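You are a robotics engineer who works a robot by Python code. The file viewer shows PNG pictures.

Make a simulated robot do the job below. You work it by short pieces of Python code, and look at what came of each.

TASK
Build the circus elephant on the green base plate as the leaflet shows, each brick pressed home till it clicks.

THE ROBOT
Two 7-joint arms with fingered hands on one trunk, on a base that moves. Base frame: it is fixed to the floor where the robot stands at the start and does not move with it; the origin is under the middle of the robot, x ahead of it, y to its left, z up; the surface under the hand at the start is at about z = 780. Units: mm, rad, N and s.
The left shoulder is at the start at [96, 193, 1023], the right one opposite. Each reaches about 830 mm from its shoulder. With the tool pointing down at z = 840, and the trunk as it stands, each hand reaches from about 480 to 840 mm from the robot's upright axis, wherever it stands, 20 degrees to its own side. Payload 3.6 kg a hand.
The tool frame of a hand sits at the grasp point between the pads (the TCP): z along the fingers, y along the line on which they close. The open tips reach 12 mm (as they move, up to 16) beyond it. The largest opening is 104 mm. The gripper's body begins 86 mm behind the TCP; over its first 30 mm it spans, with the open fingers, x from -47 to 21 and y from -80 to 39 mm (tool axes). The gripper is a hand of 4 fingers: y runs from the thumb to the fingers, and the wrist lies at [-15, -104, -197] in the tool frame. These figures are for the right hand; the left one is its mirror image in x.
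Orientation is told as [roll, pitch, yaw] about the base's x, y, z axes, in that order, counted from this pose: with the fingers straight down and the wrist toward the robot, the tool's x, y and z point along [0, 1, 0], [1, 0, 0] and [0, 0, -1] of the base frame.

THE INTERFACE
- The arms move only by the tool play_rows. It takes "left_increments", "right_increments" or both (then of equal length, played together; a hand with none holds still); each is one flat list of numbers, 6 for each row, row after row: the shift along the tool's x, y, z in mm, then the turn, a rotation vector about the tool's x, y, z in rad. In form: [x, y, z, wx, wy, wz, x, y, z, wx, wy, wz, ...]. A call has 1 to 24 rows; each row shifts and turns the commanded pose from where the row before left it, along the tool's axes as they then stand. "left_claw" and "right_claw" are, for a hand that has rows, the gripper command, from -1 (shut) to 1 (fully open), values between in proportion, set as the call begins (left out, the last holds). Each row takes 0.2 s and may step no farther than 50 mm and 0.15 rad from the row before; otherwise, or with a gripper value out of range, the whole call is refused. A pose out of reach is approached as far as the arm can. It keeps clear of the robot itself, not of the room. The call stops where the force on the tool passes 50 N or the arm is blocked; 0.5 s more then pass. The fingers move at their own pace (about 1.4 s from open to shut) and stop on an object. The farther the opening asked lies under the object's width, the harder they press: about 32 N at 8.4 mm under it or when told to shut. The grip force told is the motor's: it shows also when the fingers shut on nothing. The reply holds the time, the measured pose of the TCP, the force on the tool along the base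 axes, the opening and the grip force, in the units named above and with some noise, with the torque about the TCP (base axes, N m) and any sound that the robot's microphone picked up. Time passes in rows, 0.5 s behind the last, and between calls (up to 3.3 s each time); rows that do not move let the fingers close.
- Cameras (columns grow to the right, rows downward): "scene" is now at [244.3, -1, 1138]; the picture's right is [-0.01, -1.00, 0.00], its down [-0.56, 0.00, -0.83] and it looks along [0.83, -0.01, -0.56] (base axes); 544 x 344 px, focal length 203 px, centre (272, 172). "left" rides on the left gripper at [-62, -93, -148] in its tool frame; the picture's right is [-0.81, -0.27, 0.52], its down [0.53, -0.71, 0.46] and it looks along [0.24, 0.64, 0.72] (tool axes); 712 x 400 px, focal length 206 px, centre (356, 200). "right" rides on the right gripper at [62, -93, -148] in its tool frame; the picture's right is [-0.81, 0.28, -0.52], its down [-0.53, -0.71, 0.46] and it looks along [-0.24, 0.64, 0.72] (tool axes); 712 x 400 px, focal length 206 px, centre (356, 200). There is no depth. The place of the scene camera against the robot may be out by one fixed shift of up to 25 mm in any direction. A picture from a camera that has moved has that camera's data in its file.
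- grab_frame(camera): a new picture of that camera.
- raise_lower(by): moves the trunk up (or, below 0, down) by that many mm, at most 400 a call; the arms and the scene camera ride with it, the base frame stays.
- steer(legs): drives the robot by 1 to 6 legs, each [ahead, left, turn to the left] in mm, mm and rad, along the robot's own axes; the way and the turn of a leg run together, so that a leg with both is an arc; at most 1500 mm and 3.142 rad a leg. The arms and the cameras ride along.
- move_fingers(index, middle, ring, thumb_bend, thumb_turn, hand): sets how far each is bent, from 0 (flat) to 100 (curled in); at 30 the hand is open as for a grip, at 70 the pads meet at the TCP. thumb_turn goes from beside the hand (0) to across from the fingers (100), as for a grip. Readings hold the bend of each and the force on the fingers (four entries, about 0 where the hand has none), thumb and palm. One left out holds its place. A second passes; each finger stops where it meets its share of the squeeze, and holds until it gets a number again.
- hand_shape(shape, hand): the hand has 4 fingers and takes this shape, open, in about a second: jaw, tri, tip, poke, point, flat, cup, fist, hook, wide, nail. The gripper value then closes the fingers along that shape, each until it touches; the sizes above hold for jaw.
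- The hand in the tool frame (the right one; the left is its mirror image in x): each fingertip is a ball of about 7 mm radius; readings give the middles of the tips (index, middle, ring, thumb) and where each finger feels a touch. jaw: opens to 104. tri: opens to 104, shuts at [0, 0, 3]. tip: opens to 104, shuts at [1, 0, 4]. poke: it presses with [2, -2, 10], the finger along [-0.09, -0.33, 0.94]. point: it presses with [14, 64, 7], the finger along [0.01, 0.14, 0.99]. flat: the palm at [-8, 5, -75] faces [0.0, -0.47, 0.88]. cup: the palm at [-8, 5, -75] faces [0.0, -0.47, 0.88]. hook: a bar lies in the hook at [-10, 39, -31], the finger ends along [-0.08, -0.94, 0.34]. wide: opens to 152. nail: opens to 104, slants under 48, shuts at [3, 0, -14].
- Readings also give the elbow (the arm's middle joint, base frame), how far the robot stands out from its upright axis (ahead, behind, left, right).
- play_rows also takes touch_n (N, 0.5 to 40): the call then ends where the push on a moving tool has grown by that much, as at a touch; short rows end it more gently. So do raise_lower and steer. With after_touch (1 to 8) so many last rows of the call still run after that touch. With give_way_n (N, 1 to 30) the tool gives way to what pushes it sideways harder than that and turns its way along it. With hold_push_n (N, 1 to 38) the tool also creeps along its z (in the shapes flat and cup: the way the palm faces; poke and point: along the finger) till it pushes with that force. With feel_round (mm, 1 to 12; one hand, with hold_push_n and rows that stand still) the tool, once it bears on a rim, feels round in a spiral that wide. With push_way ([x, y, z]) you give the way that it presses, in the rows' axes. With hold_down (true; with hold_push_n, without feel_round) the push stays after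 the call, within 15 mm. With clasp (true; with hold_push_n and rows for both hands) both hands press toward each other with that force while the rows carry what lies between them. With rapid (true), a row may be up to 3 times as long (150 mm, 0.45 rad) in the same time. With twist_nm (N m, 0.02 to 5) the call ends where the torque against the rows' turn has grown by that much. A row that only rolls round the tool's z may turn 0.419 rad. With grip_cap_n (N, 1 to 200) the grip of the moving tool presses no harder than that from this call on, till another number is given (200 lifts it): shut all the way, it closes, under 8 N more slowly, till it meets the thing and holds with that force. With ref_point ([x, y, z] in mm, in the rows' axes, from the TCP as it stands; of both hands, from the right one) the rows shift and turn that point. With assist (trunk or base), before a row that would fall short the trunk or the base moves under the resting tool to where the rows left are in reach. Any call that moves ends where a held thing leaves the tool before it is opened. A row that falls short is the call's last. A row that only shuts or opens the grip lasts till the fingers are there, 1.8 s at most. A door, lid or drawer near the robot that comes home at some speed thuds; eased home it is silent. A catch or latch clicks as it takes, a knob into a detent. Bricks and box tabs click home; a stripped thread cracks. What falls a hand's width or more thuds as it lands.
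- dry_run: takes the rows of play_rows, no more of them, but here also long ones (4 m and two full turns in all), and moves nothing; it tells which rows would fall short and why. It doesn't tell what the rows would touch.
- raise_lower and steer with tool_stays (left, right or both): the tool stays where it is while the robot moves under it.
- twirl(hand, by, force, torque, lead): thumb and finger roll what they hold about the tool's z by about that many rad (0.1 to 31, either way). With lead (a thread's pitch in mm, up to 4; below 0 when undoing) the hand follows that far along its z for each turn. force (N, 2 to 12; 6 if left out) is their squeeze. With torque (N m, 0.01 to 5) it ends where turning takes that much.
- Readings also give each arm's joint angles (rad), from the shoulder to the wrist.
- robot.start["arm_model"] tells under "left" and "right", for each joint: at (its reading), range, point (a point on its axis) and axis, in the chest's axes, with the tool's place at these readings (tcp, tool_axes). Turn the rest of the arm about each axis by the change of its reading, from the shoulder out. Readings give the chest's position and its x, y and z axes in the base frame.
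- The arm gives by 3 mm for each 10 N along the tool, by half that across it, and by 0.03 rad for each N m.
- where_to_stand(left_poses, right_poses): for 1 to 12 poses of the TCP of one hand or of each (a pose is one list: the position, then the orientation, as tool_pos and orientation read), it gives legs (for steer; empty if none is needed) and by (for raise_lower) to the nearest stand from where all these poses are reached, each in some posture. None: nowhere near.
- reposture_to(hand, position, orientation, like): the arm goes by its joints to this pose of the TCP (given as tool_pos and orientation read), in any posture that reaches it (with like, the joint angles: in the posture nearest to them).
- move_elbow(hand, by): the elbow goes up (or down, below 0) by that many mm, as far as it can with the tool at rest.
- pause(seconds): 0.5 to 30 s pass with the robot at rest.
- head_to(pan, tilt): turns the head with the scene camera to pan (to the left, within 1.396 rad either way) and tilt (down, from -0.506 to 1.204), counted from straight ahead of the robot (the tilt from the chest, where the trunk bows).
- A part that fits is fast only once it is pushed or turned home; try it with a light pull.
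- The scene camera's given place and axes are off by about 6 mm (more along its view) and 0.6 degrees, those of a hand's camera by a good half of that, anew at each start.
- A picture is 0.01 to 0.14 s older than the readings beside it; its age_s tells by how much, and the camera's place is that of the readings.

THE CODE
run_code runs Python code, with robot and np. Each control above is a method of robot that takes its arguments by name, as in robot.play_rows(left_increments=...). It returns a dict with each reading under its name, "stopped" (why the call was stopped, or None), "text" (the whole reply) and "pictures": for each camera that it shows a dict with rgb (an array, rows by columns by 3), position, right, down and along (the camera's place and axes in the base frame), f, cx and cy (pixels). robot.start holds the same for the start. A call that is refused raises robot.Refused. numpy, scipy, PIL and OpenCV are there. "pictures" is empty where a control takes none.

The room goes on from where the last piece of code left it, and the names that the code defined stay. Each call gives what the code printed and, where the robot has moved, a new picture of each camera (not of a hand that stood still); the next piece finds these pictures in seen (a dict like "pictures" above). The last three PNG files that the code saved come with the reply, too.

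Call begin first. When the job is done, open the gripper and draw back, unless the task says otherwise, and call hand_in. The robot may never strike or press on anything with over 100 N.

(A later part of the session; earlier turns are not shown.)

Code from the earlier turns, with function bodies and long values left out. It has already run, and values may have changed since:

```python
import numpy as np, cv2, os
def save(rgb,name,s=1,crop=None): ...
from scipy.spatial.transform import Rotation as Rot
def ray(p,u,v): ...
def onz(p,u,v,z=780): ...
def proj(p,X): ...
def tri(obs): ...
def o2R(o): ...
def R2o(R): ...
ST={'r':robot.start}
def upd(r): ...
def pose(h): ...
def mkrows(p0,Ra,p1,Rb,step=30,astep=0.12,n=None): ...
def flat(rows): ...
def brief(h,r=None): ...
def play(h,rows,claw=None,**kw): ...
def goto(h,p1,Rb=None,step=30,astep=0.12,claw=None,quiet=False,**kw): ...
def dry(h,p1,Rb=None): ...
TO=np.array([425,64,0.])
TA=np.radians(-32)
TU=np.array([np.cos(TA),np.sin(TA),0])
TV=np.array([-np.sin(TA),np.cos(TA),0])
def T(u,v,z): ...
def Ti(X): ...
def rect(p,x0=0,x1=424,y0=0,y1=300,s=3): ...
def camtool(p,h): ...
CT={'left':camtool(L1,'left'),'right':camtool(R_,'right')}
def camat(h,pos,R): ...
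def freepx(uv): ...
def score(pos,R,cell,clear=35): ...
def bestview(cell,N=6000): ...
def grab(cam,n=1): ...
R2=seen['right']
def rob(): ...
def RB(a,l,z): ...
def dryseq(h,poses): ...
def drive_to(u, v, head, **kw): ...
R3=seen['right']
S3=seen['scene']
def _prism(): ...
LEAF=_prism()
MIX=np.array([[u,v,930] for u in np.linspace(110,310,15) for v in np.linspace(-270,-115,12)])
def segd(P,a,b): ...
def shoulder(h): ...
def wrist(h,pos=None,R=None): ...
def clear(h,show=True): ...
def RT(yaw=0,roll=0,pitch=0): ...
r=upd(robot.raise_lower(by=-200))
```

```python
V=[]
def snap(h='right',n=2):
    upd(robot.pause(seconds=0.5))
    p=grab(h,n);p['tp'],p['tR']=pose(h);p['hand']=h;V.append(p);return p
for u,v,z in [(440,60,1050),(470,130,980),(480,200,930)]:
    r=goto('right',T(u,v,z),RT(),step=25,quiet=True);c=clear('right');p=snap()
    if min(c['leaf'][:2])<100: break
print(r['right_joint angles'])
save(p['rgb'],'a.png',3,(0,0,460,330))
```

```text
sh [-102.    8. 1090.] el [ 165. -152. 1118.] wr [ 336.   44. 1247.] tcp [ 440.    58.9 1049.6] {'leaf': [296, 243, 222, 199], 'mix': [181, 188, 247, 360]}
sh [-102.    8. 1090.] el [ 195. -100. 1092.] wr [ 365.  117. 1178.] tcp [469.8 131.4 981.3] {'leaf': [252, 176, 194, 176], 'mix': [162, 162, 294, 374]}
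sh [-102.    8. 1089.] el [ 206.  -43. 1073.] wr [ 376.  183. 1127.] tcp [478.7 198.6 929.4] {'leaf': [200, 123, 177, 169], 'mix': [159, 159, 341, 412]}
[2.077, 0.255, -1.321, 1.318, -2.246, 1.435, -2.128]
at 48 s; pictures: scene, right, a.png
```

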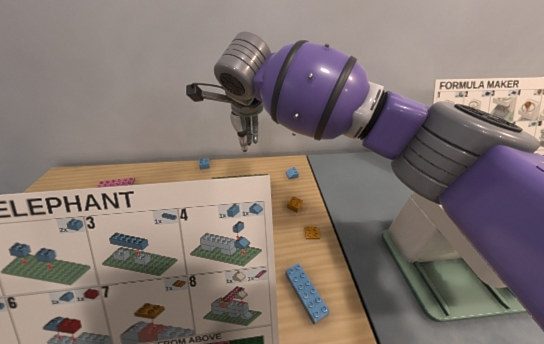

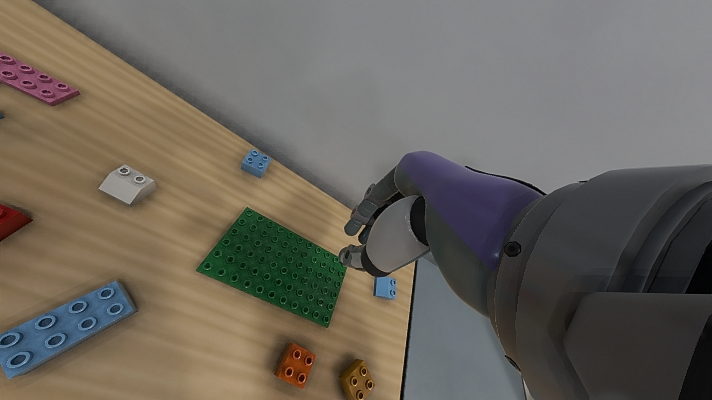

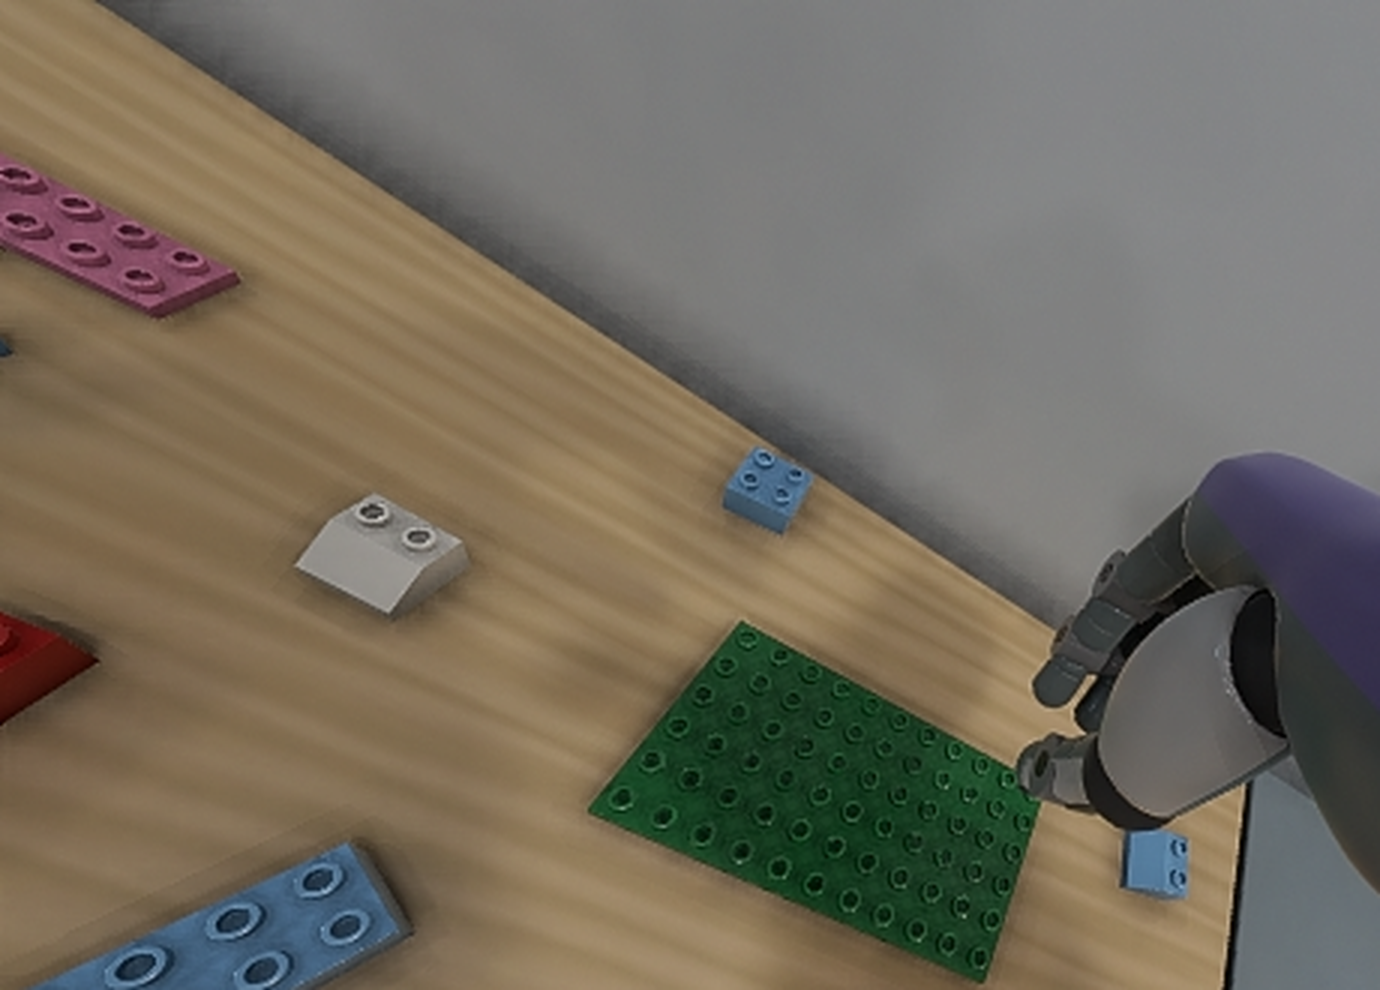

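```python
rs=[robot.grab_frame(camera='right') for i in range(6)]
print(rs[0].keys());print(rs[0]['text'])
for r in rs:
    q=r['pictures']['right'];print(q['position'],np.round(q['along'],4).tolist(),r.get('right_tool_pos'),r.get('clock'))
print(np.std([r['pictures']['right']['rgb'].astype(float) for r in rs],0).mean())
for i in range(6):
    r=upd(robot.pause(seconds=0.5));print(r['right_tool_pos'],r['right_orientation'],r['chest position'],r['robot x, y, heading'],r['right_joint angles'],list(r['pictures']))
    q=robot.grab_frame(camera='right')['pictures']['right'];print('   ',q['position'],np.round(q['along'],4).tolist())
```

```text
dict_keys(['stopped', 'text', 'taken', 'pictures'])
taken
[ 890.7   80.5 1077.8] [0.4166, -0.5447, -0.7279] None None
[ 890.7   80.5 1077.8] [0.4166, -0.5447, -0.7279] None None
[ 890.7   80.5 1077.8] [0.4166, -0.5447, -0.7279] None None
[ 890.7   80.5 1077.8] [0.4166, -0.5447, -0.7279] None None
[ 890.7   80.5 1077.8] [0.4166, -0.5447, -0.7279] None None
[ 890.7   80.5 1077.8] [0.4166, -0.5447, -0.7279] None None
5.279876362359941
[936.2, -21.3, 929.4] [0.0, 0.004, -0.556] [431.1, 296.7, 1100.4] [376.2, 330.9, -0.563] [2.077, 0.257, -1.319, 1.319, -2.248, 1.435, -2.128] []
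    [ 890.7   80.4 1077.9] [0.4166, -0.5447, -0.7278]
[936.2, -21.3, 929.4] [0.0, 0.004, -0.556] [431.1, 296.6, 1100.4] [376.2, 330.9, -0.563] [2.077, 0.257, -1.319, 1.319, -2.248, 1.435, -2.128] []
    [ 890.7   80.4 1077.9] [0.4166, -0.5448, -0.7278]
[936.2, -21.3, 929.4] [0.0, 0.004, -0.556] [431.1, 296.6, 1100.4] [376.2, 330.9, -0.563] [2.077, 0.257, -1.319, 1.319, -2.248, 1.435, -2.128] []
    [ 890.7   80.5 1077.9] [0.4166, -0.5448, -0.7278]
[936.2, -21.2, 929.4] [0.0, 0.004, -0.556] [431.1, 296.6, 1100.4] [376.2, 330.9, -0.563] [2.077, 0.257, -1.319, 1.319, -2.248, 1.435, -2.128] []
    [ 890.7   80.5 1077.9] [0.4166, -0.5447, -0.7278]
[936.2, -21.2, 929.4] [0.0, 0.004, -0.556] [431.1, 296.6, 1100.4] [376.2, 330.9, -0.563] [2.077, 0.257, -1.319, 1.319, -2.248, 1.435, -2.128] []
    [ 890.7   80.5 1077.9] [0.4166, -0.5447, -0.7278]
[936.2, -21.2, 929.4] [0.0, 0.004, -0.556] [431.1, 296.6, 1100.4] [376.2, 330.9, -0.563] [2.077, 0.257, -1.319, 1.319, -2.248, 1.435, -2.128] []
    [ 890.7   80.5 1077.9] [0.4166, -0.5447, -0.7278]
at 51 s; pictures: scene
```

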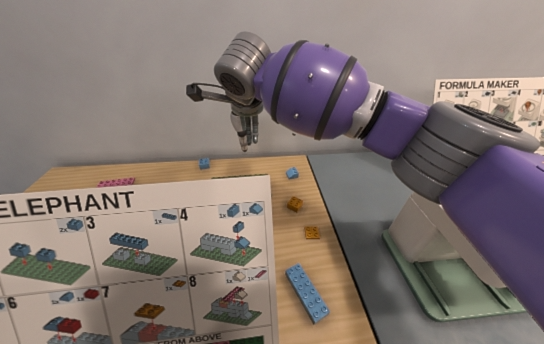

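```python
for p in V:
    print(p['tR'].T@(p['position']-p['tp']),np.round(p['tR'].T@p['along'],4),np.round(p['tR'].T@p['right'],4))
def topview(p,u0,u1,v0,v1,z,s=4):
    us=u1-np.arange(int((u1-u0)*s))/s;vs=v1-np.arange(int((v1-v0)*s))/s
    X=TO+us[:,None,None]*TU+vs[None,:,None]*TV+np.array([0,0,z])
    uv=proj(p,X.reshape(-1,3)).reshape(len(us),len(vs),2).astype(np.float32)
    return cv2.remap(p['rgb'],uv[...,0],uv[...,1],cv2.INTER_CUBIC)
ims=[topview(p,410,550,110,330,788) for p in V]
save(np.clip(np.vstack(ims)*1.6,0,255).astype(np.uint8),'a.png')
```

```text
[  63.1   -93.61 -148.48] [-0.25  0.64  0.72] [-0.81  0.28 -0.52]
[  61.5   -93.91 -146.78] [-0.25  0.64  0.73] [-0.81  0.28 -0.52]
[  62.37  -92.92 -148.03] [-0.24  0.64  0.73] [-0.81  0.28 -0.52]
at 51 s; pictures: a.png
```

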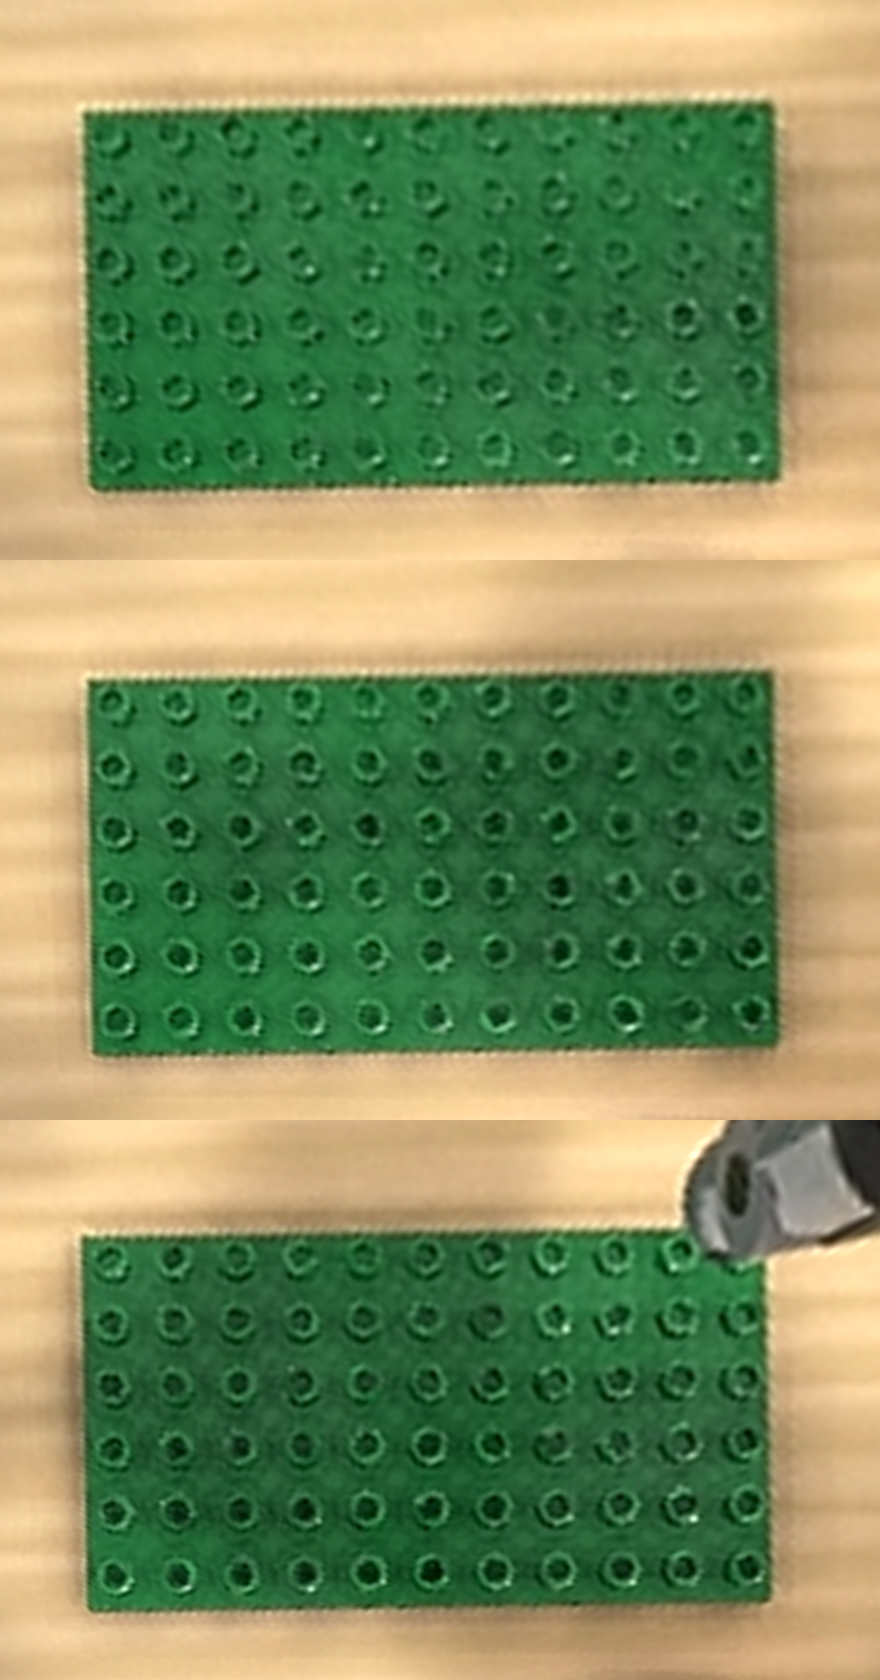

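```python
pl,Rl=pose('left');w=wrist('left');print(Ti(pl),Ti(w))
Rn=RT(yaw=-1.0,pitch=-0.75)
pn=w+TV*40-TU*40-Rn@np.array([15,-104,-197]);print(Ti(pn),dry('left',pn,Rn))
r=goto('left',pn,Rn);p=grab('left',3);save(np.clip(p['rgb']*1.7,0,255).astype(np.uint8),'a.png',2);Lb=p
print(Ti(p['position']))
```

```text
[-124.85  577.96  409.9 ] [-147.34  601.82  630.75]
[-86.29 456.69 557.5 ] every row is in reach
left fingertips at the last pose, as now bent (base frame): [[589.0, 486.0, 564.0], [606.0, 486.0, 564.0], [622.0, 488.0, 568.0], [595.0, 505.0, 547.0]]
left t 53.9 pos [594.8, 496.7, 557.8] ori [0.002, -0.748, -1.556] F [0.1, 0.6, -0.2] w 9.7 gf 0.2 elb [548.6, 711.2, 915.8] stop None
[-227.81  563.86  601.7 ]
at 54 s; pictures: scene, left, a.png
```

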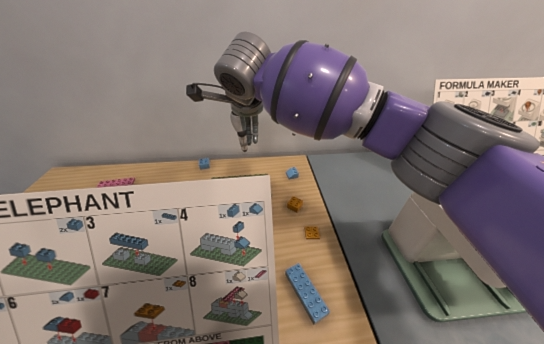

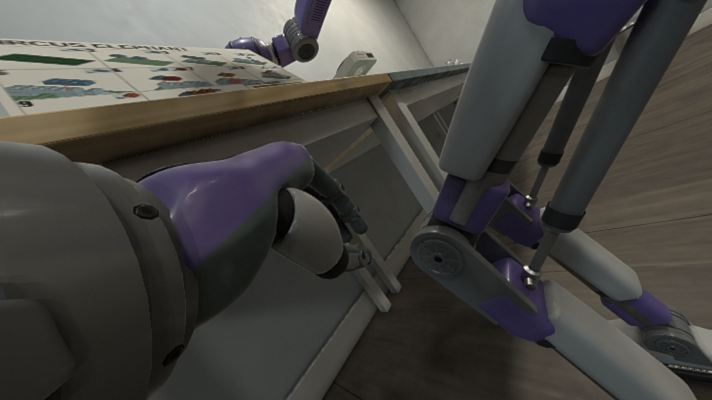

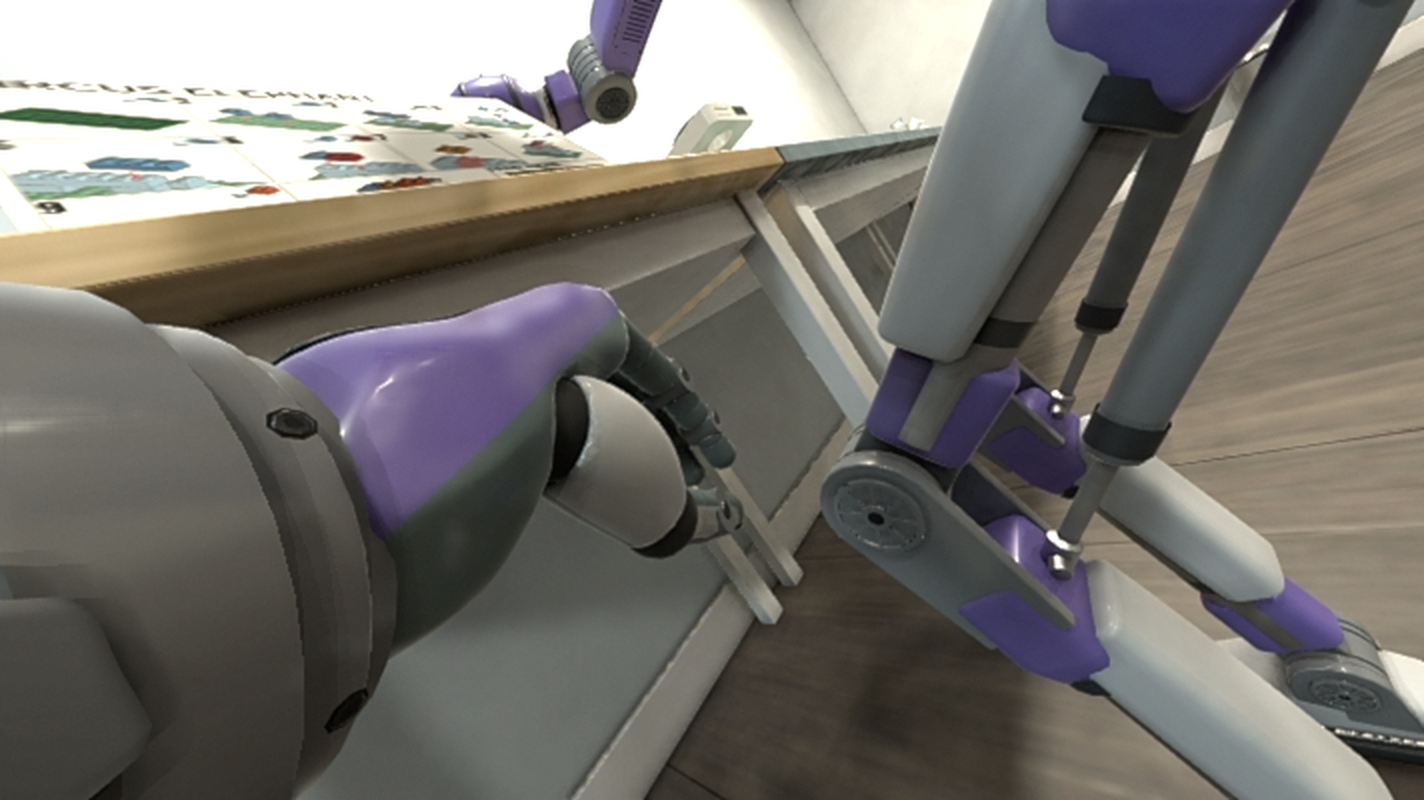

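```python
def onv(p,u,v,vv):
    d=ray(p,u,v);o=np.array(p['position']);return Ti(o+d*(vv-Ti(o)[1])/(d@TV))
for uv in [(495,0),(470,80),(440,165),(428,215),(411,250),(640,0)]: print(uv,onv(Lb,*uv,300).round())
print('elbow',onv(Lb,305,50,-43), 'elbow r',(onv(Lb,318,50,-43)-onv(Lb,292,50,-43)))
r=goto('left',RB(20,380,420),RT(yaw=-0.3,pitch=0.35));print(Ti(r['left_elbow']),r['stands out'])
```

```text
(495, 0) [-227.  300.  657.]
(470, 80) [-185.  300.  616.]
(440, 165) [-113.  300.  552.]
(428, 215) [-57. 300. 492.]
(411, 250) [ 12. 300. 438.]
(640, 0) [-285.  300.  590.]
elbow [ 210.7   -43.   1043.77] elbow r [-87.6   -0.   -85.24]
left t 56.6 pos [596.1, 643.2, 418.6] ori [0.002, 0.348, -0.86] F [-1.4, 0.3, 0.0] w 9.7 gf 0.0 elb [533.2, 719.2, 921.3] stop None
[-255.44  612.98  921.3 ] [717.0, 281.0, 503.0, 316.0]
at 57 s; pictures: scene, left
```

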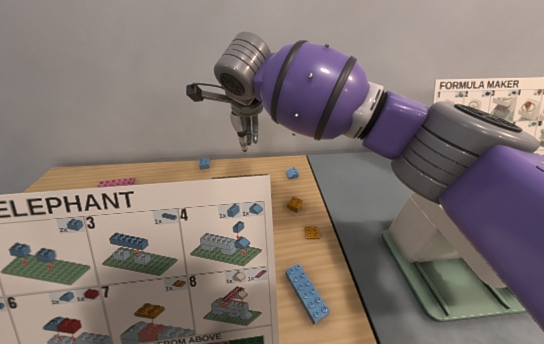

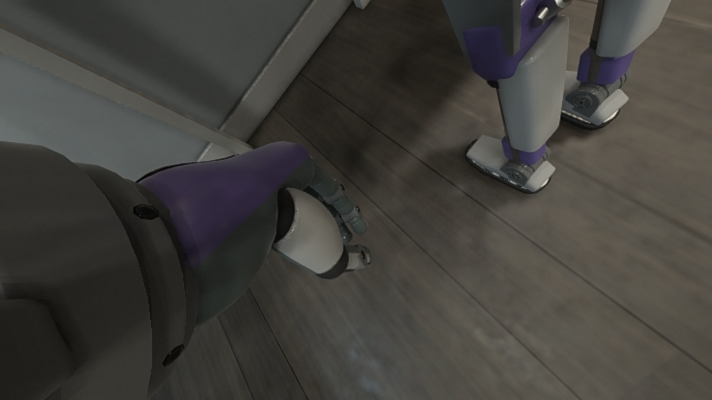

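```python
r=goto('right',T(440,90,990),RT(),step=25,quiet=True);clear('right')
r=drive_to(-145,215,TA+np.radians(20),tool_stays='right');clear('right')
print(r['chest position'],r['right_joint angles'],Ti(r['left_tool_pos']))
upd(robot.head_to(pan=-0.55,tilt=0.75));
```

```text
sh [-102.    8. 1089.] el [ 174. -144. 1093.] wr [ 338.   76. 1187.] tcp [441.5  91.6 989.5] {'leaf': [285, 193, 186, 157], 'mix': [162, 163, 250, 343]}
turn None
robot [-183.74  204.04    0.  ] 0.3465053606381855 stopped in leg 1: the robot was blocked (the scanner: something stands in the base's way); the commanded pose is now the measured one [597.0, 281.0, 503.0, 540.0]
sh [ -39.   48. 1088.] el [ 197. -157. 1088.] wr [ 338.   75. 1186.] tcp [441.2  90.2 988.6] {'leaf': [248, 196, 186, 156], 'mix': [157, 158, 249, 341]}
[441.0, 317.8, 1098.8] [2.065, 1.155, -1.141, 1.934, -2.053, 1.597, -2.115] [-293.62  567.07  420.4 ]
at 65 s; pictures: scene, right, left
```

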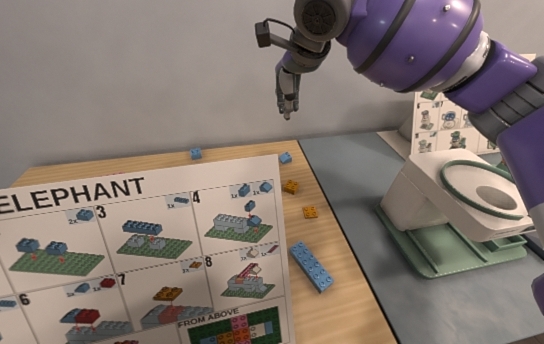

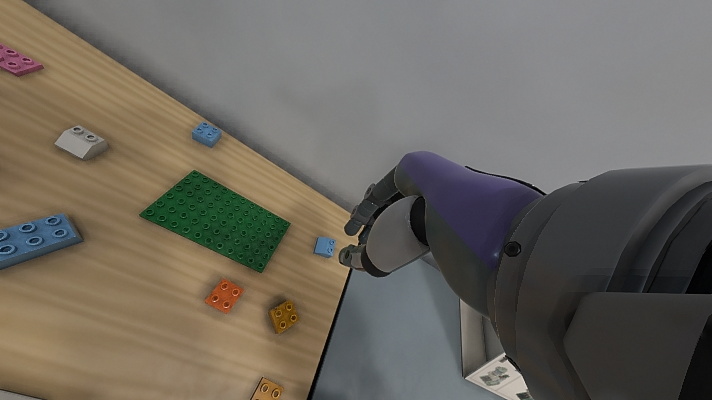

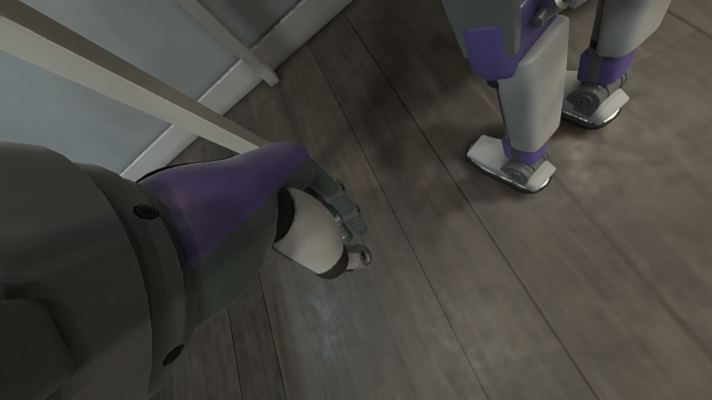

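```python
def predclear(h,pos,R):
    s=shoulder(h);w=wrist(h,pos,R);e0=np.array(ST['r'][h+'_elbow']);L1_=np.linalg.norm(e0-s);L2_=np.linalg.norm(wrist(h)-e0)
    D=np.linalg.norm(w-s);n=(w-s)/D
    if D>L1_+L2_-3: return None
    a=(L1_**2-L2_**2+D*D)/(2*D);rr=np.sqrt(L1_**2-a*a);q=e0-s;q-=n*(q@n);e=s+a*n+rr*q/np.linalg.norm(q)
    s,e,w,t,c=Ti(s),Ti(e),Ti(w),Ti(pos),Ti(pos+R@CT[h]['position'])
    return dict(el=e.round(),D=int(D),leaf=[int(segd(LEAF,s,e)),int(segd(LEAF,e,w)),int(segd(LEAF,w,t)),int(segd(LEAF,c,c+[0,0,30]))],mix=[int(segd(MIX,s,e)),int(segd(MIX,e,w))])
def gs(h,p1,Rb=None,seg=80,step=25,lim=92,show=True,**kw):
    p0,Ra=pose(h)
    if Rb is None: Rb=Ra
    p1=np.array(p1,float);rv=Rot.from_matrix(Ra.T@Rb).as_rotvec()
    n=int(max(1,np.ceil(np.linalg.norm(p1-p0)/seg),np.ceil(np.linalg.norm(rv)/0.45)))
    for i in range(1,n+1):
        pi=p0+(p1-p0)*i/n;Ri=Ra@Rot.from_rotvec(rv*i/n).as_matrix()
        c=predclear(h,pi,Ri)
        if c is None or min(c['leaf'][:2])<lim or min(c['leaf'][2:])<55 or min(c['mix'])<80:
            raise RuntimeError('not clear %s at %s'%(c,Ti(pi)))
        r=goto(h,pi,Ri,step=step,quiet=True,**kw)
        if r['stopped']: print('STOP',r['stopped']);break
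    if show: clear(h)
    return r
for u,v,z,yw,ro,pi in [(440,130,900,0,0,0),(450,150,860,0,0,0),(500,190,860,0,0,0),(470,230,900,0.5,0,0),(500,200,880,0.9,0,0),(440,120,900,-0.45,0,0),(480,120,900,0,0.25,0),(470,160,900,0,0,-0.3)]:
    r=gs('right',T(u,v,z),RT(yw,ro,pi));p=snap(n=4)
ims=[topview(p,410,550,110,330,788,3) for p in V[3:]]
save(np.clip(np.vstack([np.hstack(ims[i:i+2]) for i in range(0,8,2)])*1.6,0,255).astype(np.uint8),'a.png')
```

```text
sh [ -39.   49. 1088.] el [ 208. -139. 1055.] wr [ 336.  115. 1098.] tcp [439.1 130.6 900.9] {'leaf': [237, 132, 134, 126], 'mix': [125, 125, 259, 333]}
sh [ -39.   48. 1088.] el [ 220. -125. 1037.] wr [ 345.  135. 1056.] tcp [449.9 150.  859.4] {'leaf': [227, 123, 129, 137], 'mix': [106, 106, 271, 341]}
sh [ -39.   48. 1088.] el [ 246.  -70. 1033.] wr [ 397.  177. 1059.] tcp [500.5 191.8 861.4] {'leaf': [195, 142, 179, 188], 'mix': [112, 112, 326, 391]}
sh [ -39.   48. 1088.] el [ 245.  -78. 1043.] wr [ 384.  169. 1098.] tcp [468.7 230.6 900.8] {'leaf': [201, 142, 173, 136], 'mix': [119, 119, 335, 379]}
sh [ -39.   48. 1088.] el [ 237.  -91. 1063.] wr [ 435.  120. 1082.] tcp [494.6 206.4 884.8] {'leaf': [212, 184, 222, 165], 'mix': [134, 134, 306, 321]}
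sh [ -38.   49. 1088.] el [ 229. -114. 1076.] wr [ 341.  152. 1097.] tcp [439.9 119.1 899.5] {'leaf': [225, 123, 132, 164], 'mix': [146, 146, 264, 361]}
sh [ -38.   49. 1088.] el [ 191. -164. 1070.] wr [ 377.   60. 1087.] tcp [481.3 122.7 900. ] {'leaf': [249, 187, 189, 169], 'mix': [139, 139, 239, 303]}
sh [ -39.   48. 1088.] el [ 214. -132. 1060.] wr [ 311.  143. 1057.] tcp [469.5 158.8 900.2] {'leaf': [234, 92, 94, 116], 'mix': [130, 130, 279, 348]}
at 82 s; pictures: scene, right, a.png
```

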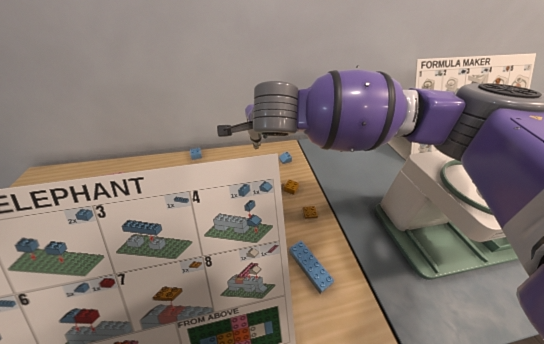

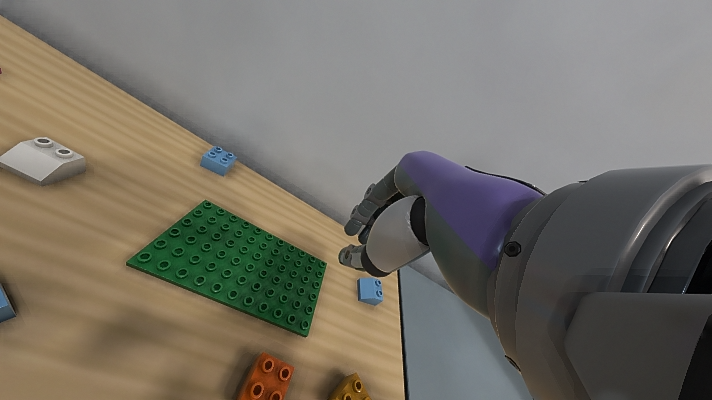

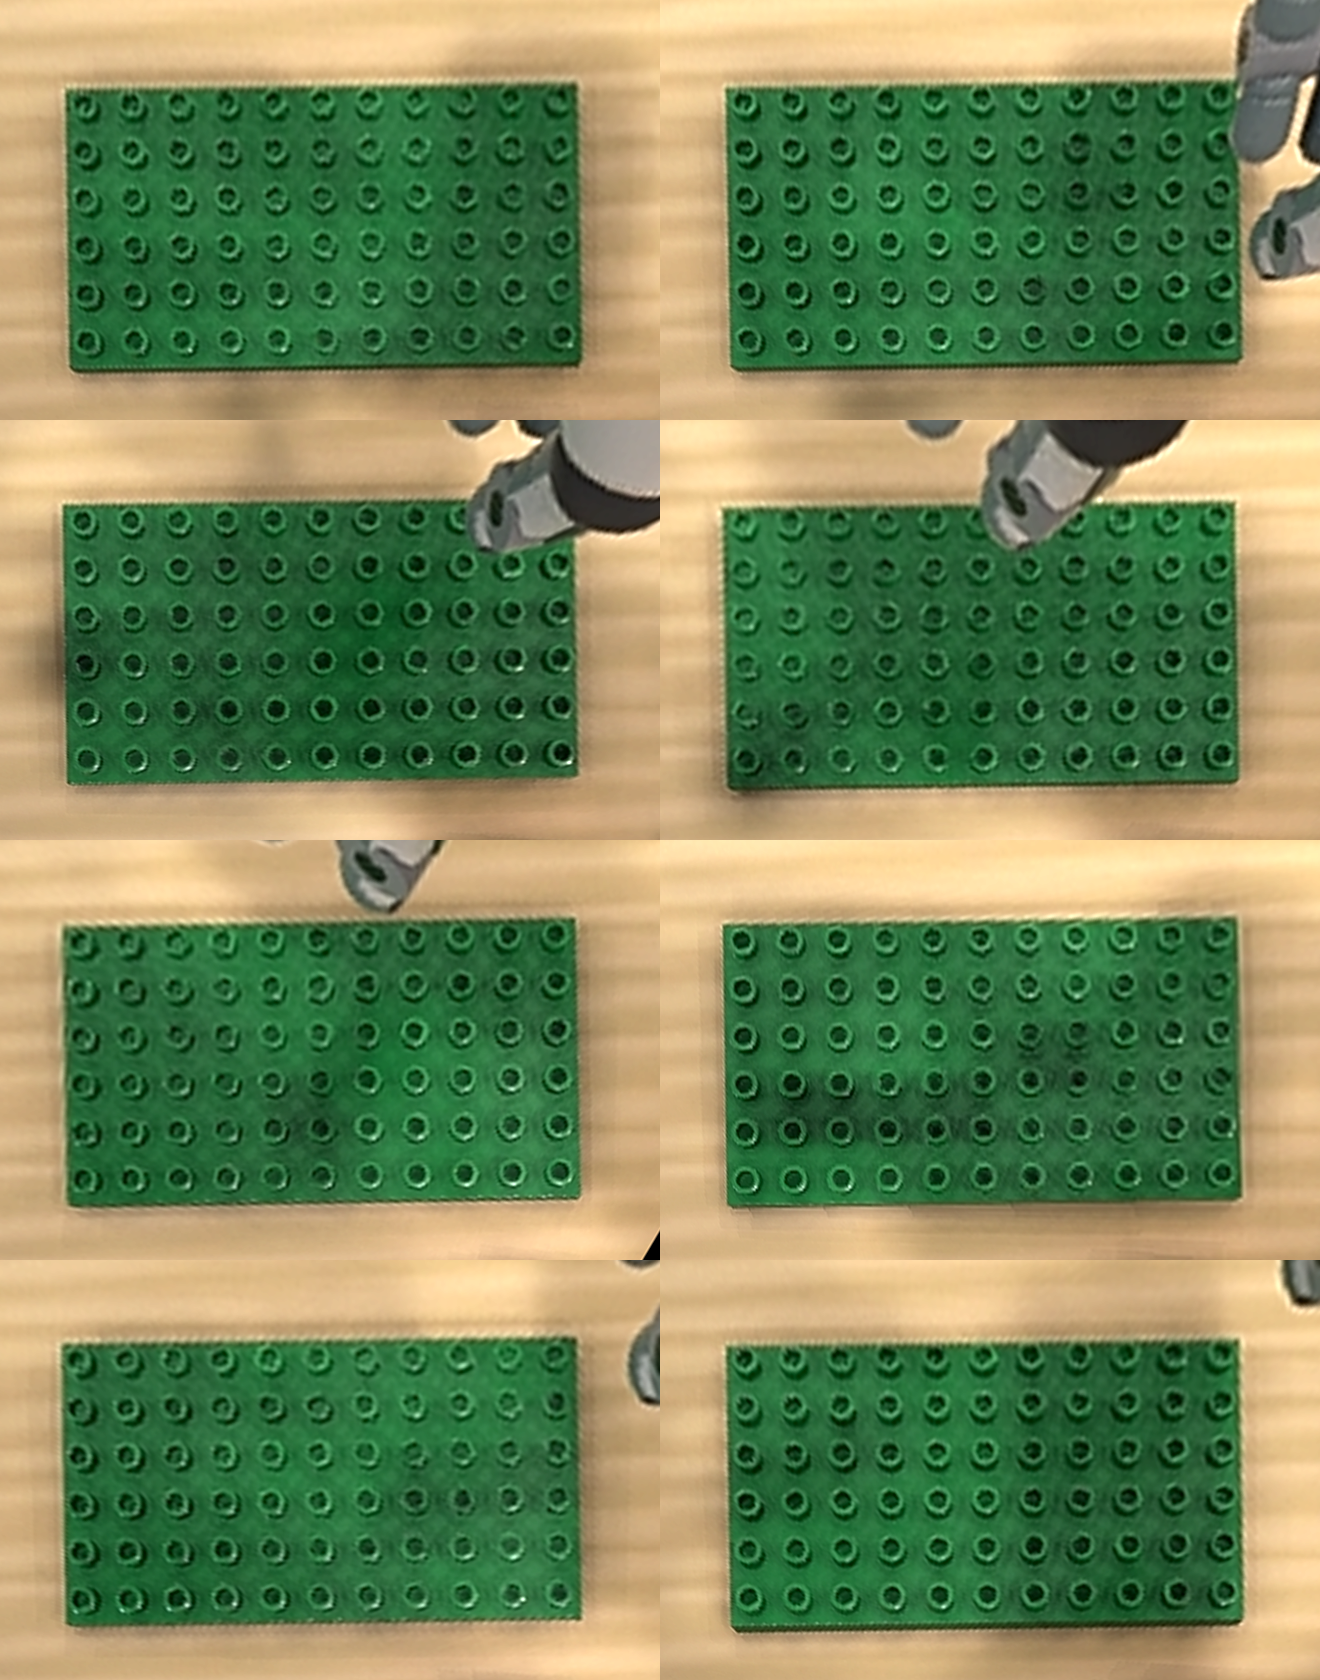

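```python
from scipy.optimize import least_squares
from scipy import ndimage as ndi
def Rz(a): return Rot.from_euler('z',a).as_matrix()
ANG=np.linspace(0,2*np.pi,28,endpoint=False);CIRC=np.stack([np.cos(ANG),np.sin(ANG),0*ANG],1)
def lum(p):
    if 'L' not in p: p['L']=np.log(p['rgb'].astype(np.float32).max(2)*0.5+p['rgb'].astype(np.float32).mean(2)*0.5+15)
    return p['L']
def samp(img,uv): return ndi.map_coordinates(img,[uv[...,1].ravel(),uv[...,0].ravel()],order=1,mode='nearest').reshape(uv.shape[:-1])
def ringfind(p,X,Rm=np.eye(3),rad=2.5,st=0.125):
    # best ring centre near X in the plane of Rm
    n=int((rad+6.5)/st);g=np.arange(-n,n+1)*st
    G=X+g[None,:,None]*Rm[:,0]+g[:,None,None]*Rm[:,1]
    uv=proj(p,G.reshape(-1,3)).reshape(len(g),len(g),2).astype(np.float32)
    im=cv2.remap(lum(p),uv[...,0],uv[...,1],cv2.INTER_CUBIC,borderMode=cv2.BORDER_REPLICATE)
    m=int(6.4/st);k=np.arange(-m,m+1)*st;rr=np.hypot(k[:,None],k[None,:])
    K=np.exp(-(rr-3.95)**2/(2*.55**2));K/=K.sum();A=np.exp(-(rr-2.4)**2/(2*.55**2));B=np.exp(-(rr-5.4)**2/(2*.5**2));K=K-0.6*A/A.sum()-0.4*B/B.sum()
    c=cv2.matchTemplate(im,K.astype(np.float32),cv2.TM_CCORR);j,i=np.unravel_index(c.argmax(),c.shape);h=(c.shape[0]-1)/2
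    edge=i in(0,c.shape[1]-1) or j in(0,c.shape[0]-1)
    return X+(i-h)*st*Rm[:,0]+(j-h)*st*Rm[:,1],(0 if edge else c.max())
# plate frame: x along the columns (to the right), y along the rows (away), origin in the middle
PG=np.array([[(c-5)*16,(r_-2.5)*16,0] for c in range(11) for r_ in range(6)],float)
PLc=T(476.5,222.3,788);PLa=TA-np.pi/2+0.012
OBS=[]
for i,p in enumerate(V):
    o=[]
    for k,g in enumerate(PG):
        X=PLc+Rz(PLa)@g*0.988;Y,s=ringfind(p,X,Rz(PLa));uv=proj(p,Y)[0]
        px=p['rgb'][int(np.clip(uv[1],0,399)),int(np.clip(uv[0],0,711))].astype(float)
        if s>0.05 and px[1]>1.4*px[0]: o.append((k,*uv))
    OBS.append(np.array(o));print(i,len(o),end='; ')
def corr(p,x):
    M=np.stack([p['right'],p['down'],p['along']],1);M=Rot.from_matrix(M).as_matrix()
    M2=M@Rot.from_rotvec(x[3:6]).as_matrix();q=dict(p)
    q['position']=p['position']+M@x[:3];q['right'],q['down'],q['along']=M2.T
    if len(x)>6: q['cx']=p['cx']+x[6];q['cy']=p['cy']+x[7];q['f']=p['f']+x[8]
    return q
def res(x,full=False):
    out=[]
    for p,o in zip(V,OBS):
        q=corr(p,np.r_[x[:6],x[11:14]]);X=x[6:9]+(PG[o[:,0].astype(int)]*x[10])@Rz(x[9]).T
        out.append(proj(q,X)-o[:,1:])
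    return out if full else np.r_[np.concatenate(out).ravel(),(x[11:13]+0.5)*2,x[13]*2]
x0=np.r_[np.zeros(6),PLc,PLa,1,-.5,-.5,0]
sol=least_squares(res,x0,loss='soft_l1',f_scale=0.3);x=sol.x
print('\n',x[:3],np.degrees(x[3:6]),Ti(x[6:9]),np.degrees(x[9]-TA),x[10]*16,x[11:])
for e in res(x,True): print(e.mean(0),e.std(0))
```

```text
0 64; 1 66; 2 65; 3 65; 4 66; 5 64; 6 64; 7 66; 8 66; 9 63; 10 60; 
 [-0.21 -0.57 -4.08] [ 0.4   0.17 -0.28] [476.94 223.51 792.37] -88.78391523424338 15.872030831292948 [-0.33  0.02 -0.07]
[-0.29  0.4 ] [0.13 0.35]
[ 0.07 -1.12] [0.11 0.15]
[ 0.09 -0.23] [0.09 0.1 ]
[ 0.37 -0.33] [0.1  0.11]
[-0.15 -0.07] [0.12 0.16]
[-0.11  0.14] [0.18 0.08]
[-0.07 -0.02] [0.16 0.08]
[0.11 0.32] [0.09 0.08]
[0.29 0.34] [0.14 0.1 ]
[0.02 0.35] [0.09 0.11]
[-0.6  -0.96] [0.11 0.19]
at 82 s; pictures: none, as the robot has not moved
```

```python
def camM(p): return Rot.from_matrix(np.stack([p['right'],p['down'],p['along']],1)).as_matrix()
MT=Rot.from_matrix([p['tR'].T@camM(p) for p in V]).mean().as_matrix();mt=np.array([62,-93,-148.])
print(np.mean([p['tR'].T@(p['position']-p['tp']) for p in V],0))
def blend(p,w):
    q=dict(p);q['position']=(1-w)*p['position']+w*(p['tp']+p['tR']@mt)
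    M=Rot.from_matrix([camM(p),p['tR']@MT]).mean([1-w+1e-9,w+1e-9]).as_matrix();q['right'],q['down'],q['along']=M.T;return q
for w in(0,0.5,1):
  for fix in(False,True):
    VV=[blend(p,w) for p in V]
    def res2(x,full=False):
        out=[]
        for p,o in zip(VV,OBS):
            q=corr(p,np.r_[x[:6],-.5,-.5,0]);X=x[6:9]+(PG[o[:,0].astype(int)]*(1 if fix else x[10]))@Rz(x[9]).T
            out.append(proj(q,X)-o[:,1:])
        return out if full else np.concatenate(out).ravel()
    s=least_squares(res2,x0[:11]);x=s.x
    print(w,fix,np.sqrt(np.mean(s.fun**2)),x[:3],np.degrees(x[3:6]),Ti(x[6:9]),np.degrees(x[9]-TA),x[10]*16)
```

```text
[  62.06  -93.57 -148.03]
0 False 0.4147976459868443 [-0.45 -0.36 -3.69] [ 0.48  0.15 -0.15] [476.93 223.38 791.93] -88.89486097871765 15.866791403219013
0 True 0.4355946131299064 [-0.36 -1.   -5.09] [ 0.49  0.25 -0.18] [477.44 223.54 791.68] -88.90007215631383 16.0
0.5 False 0.3404795323878169 [ 0.05 -2.26 -5.4 ] [ 0.44  0.13 -0.34] [477.66 224.06 792.65] -88.72849347248518 15.953521317035953
0.5 True 0.34363093360609315 [ 0.08 -2.48 -5.88] [ 0.44  0.16 -0.35] [477.84 224.11 792.56] -88.73018042397192 16.0
1 False 0.41833329452500767 [ 0.56 -4.21 -7.17] [ 0.39  0.1  -0.54] [478.42 224.73 793.38] -88.56448442370503 16.04452313792265
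1 True 0.42069315779640903 [ 0.53 -3.99 -6.7 ] [ 0.39  0.07 -0.53] [478.25 224.68 793.46] -88.56296306517585 16.0
at 82 s; pictures: none, as the robot has not moved
```

```python
CAL={'right':np.r_[0.08,-2.2,-5.3,np.radians([0.44,0.16,-0.35]),-.5,-.5,0]}
def cal(p): return corr(blend(p,0.5),CAL['right'])
r=gs('right',T(480,170,940),RT(0.3))
r=gs('right',T(450,270,1000),RT(1.0));p=snap(n=4)
q=cal(p)
save(p['rgb'],'a.png',3,(0,0,460,400))
save(np.clip(topview(q,280,640,290,740,802,3)*1.3,0,255).astype(np.uint8),'b.png')
```

```text
sh [ -39.   49. 1090.] el [ 228. -114. 1090.] wr [ 384.  125. 1135.] tcp [478.8 169.9 938.3] {'leaf': [228, 173, 190, 156], 'mix': [159, 159, 307, 359]}
sh [ -40.   49. 1092.] el [ 255.  -58. 1110.] wr [ 405.  172. 1195.] tcp [450.9 265.4 997.7] {'leaf': [196, 182, 215, 161], 'mix': [188, 188, 390, 403]}
at 86 s; pictures: scene, right, a.png, b.png
```

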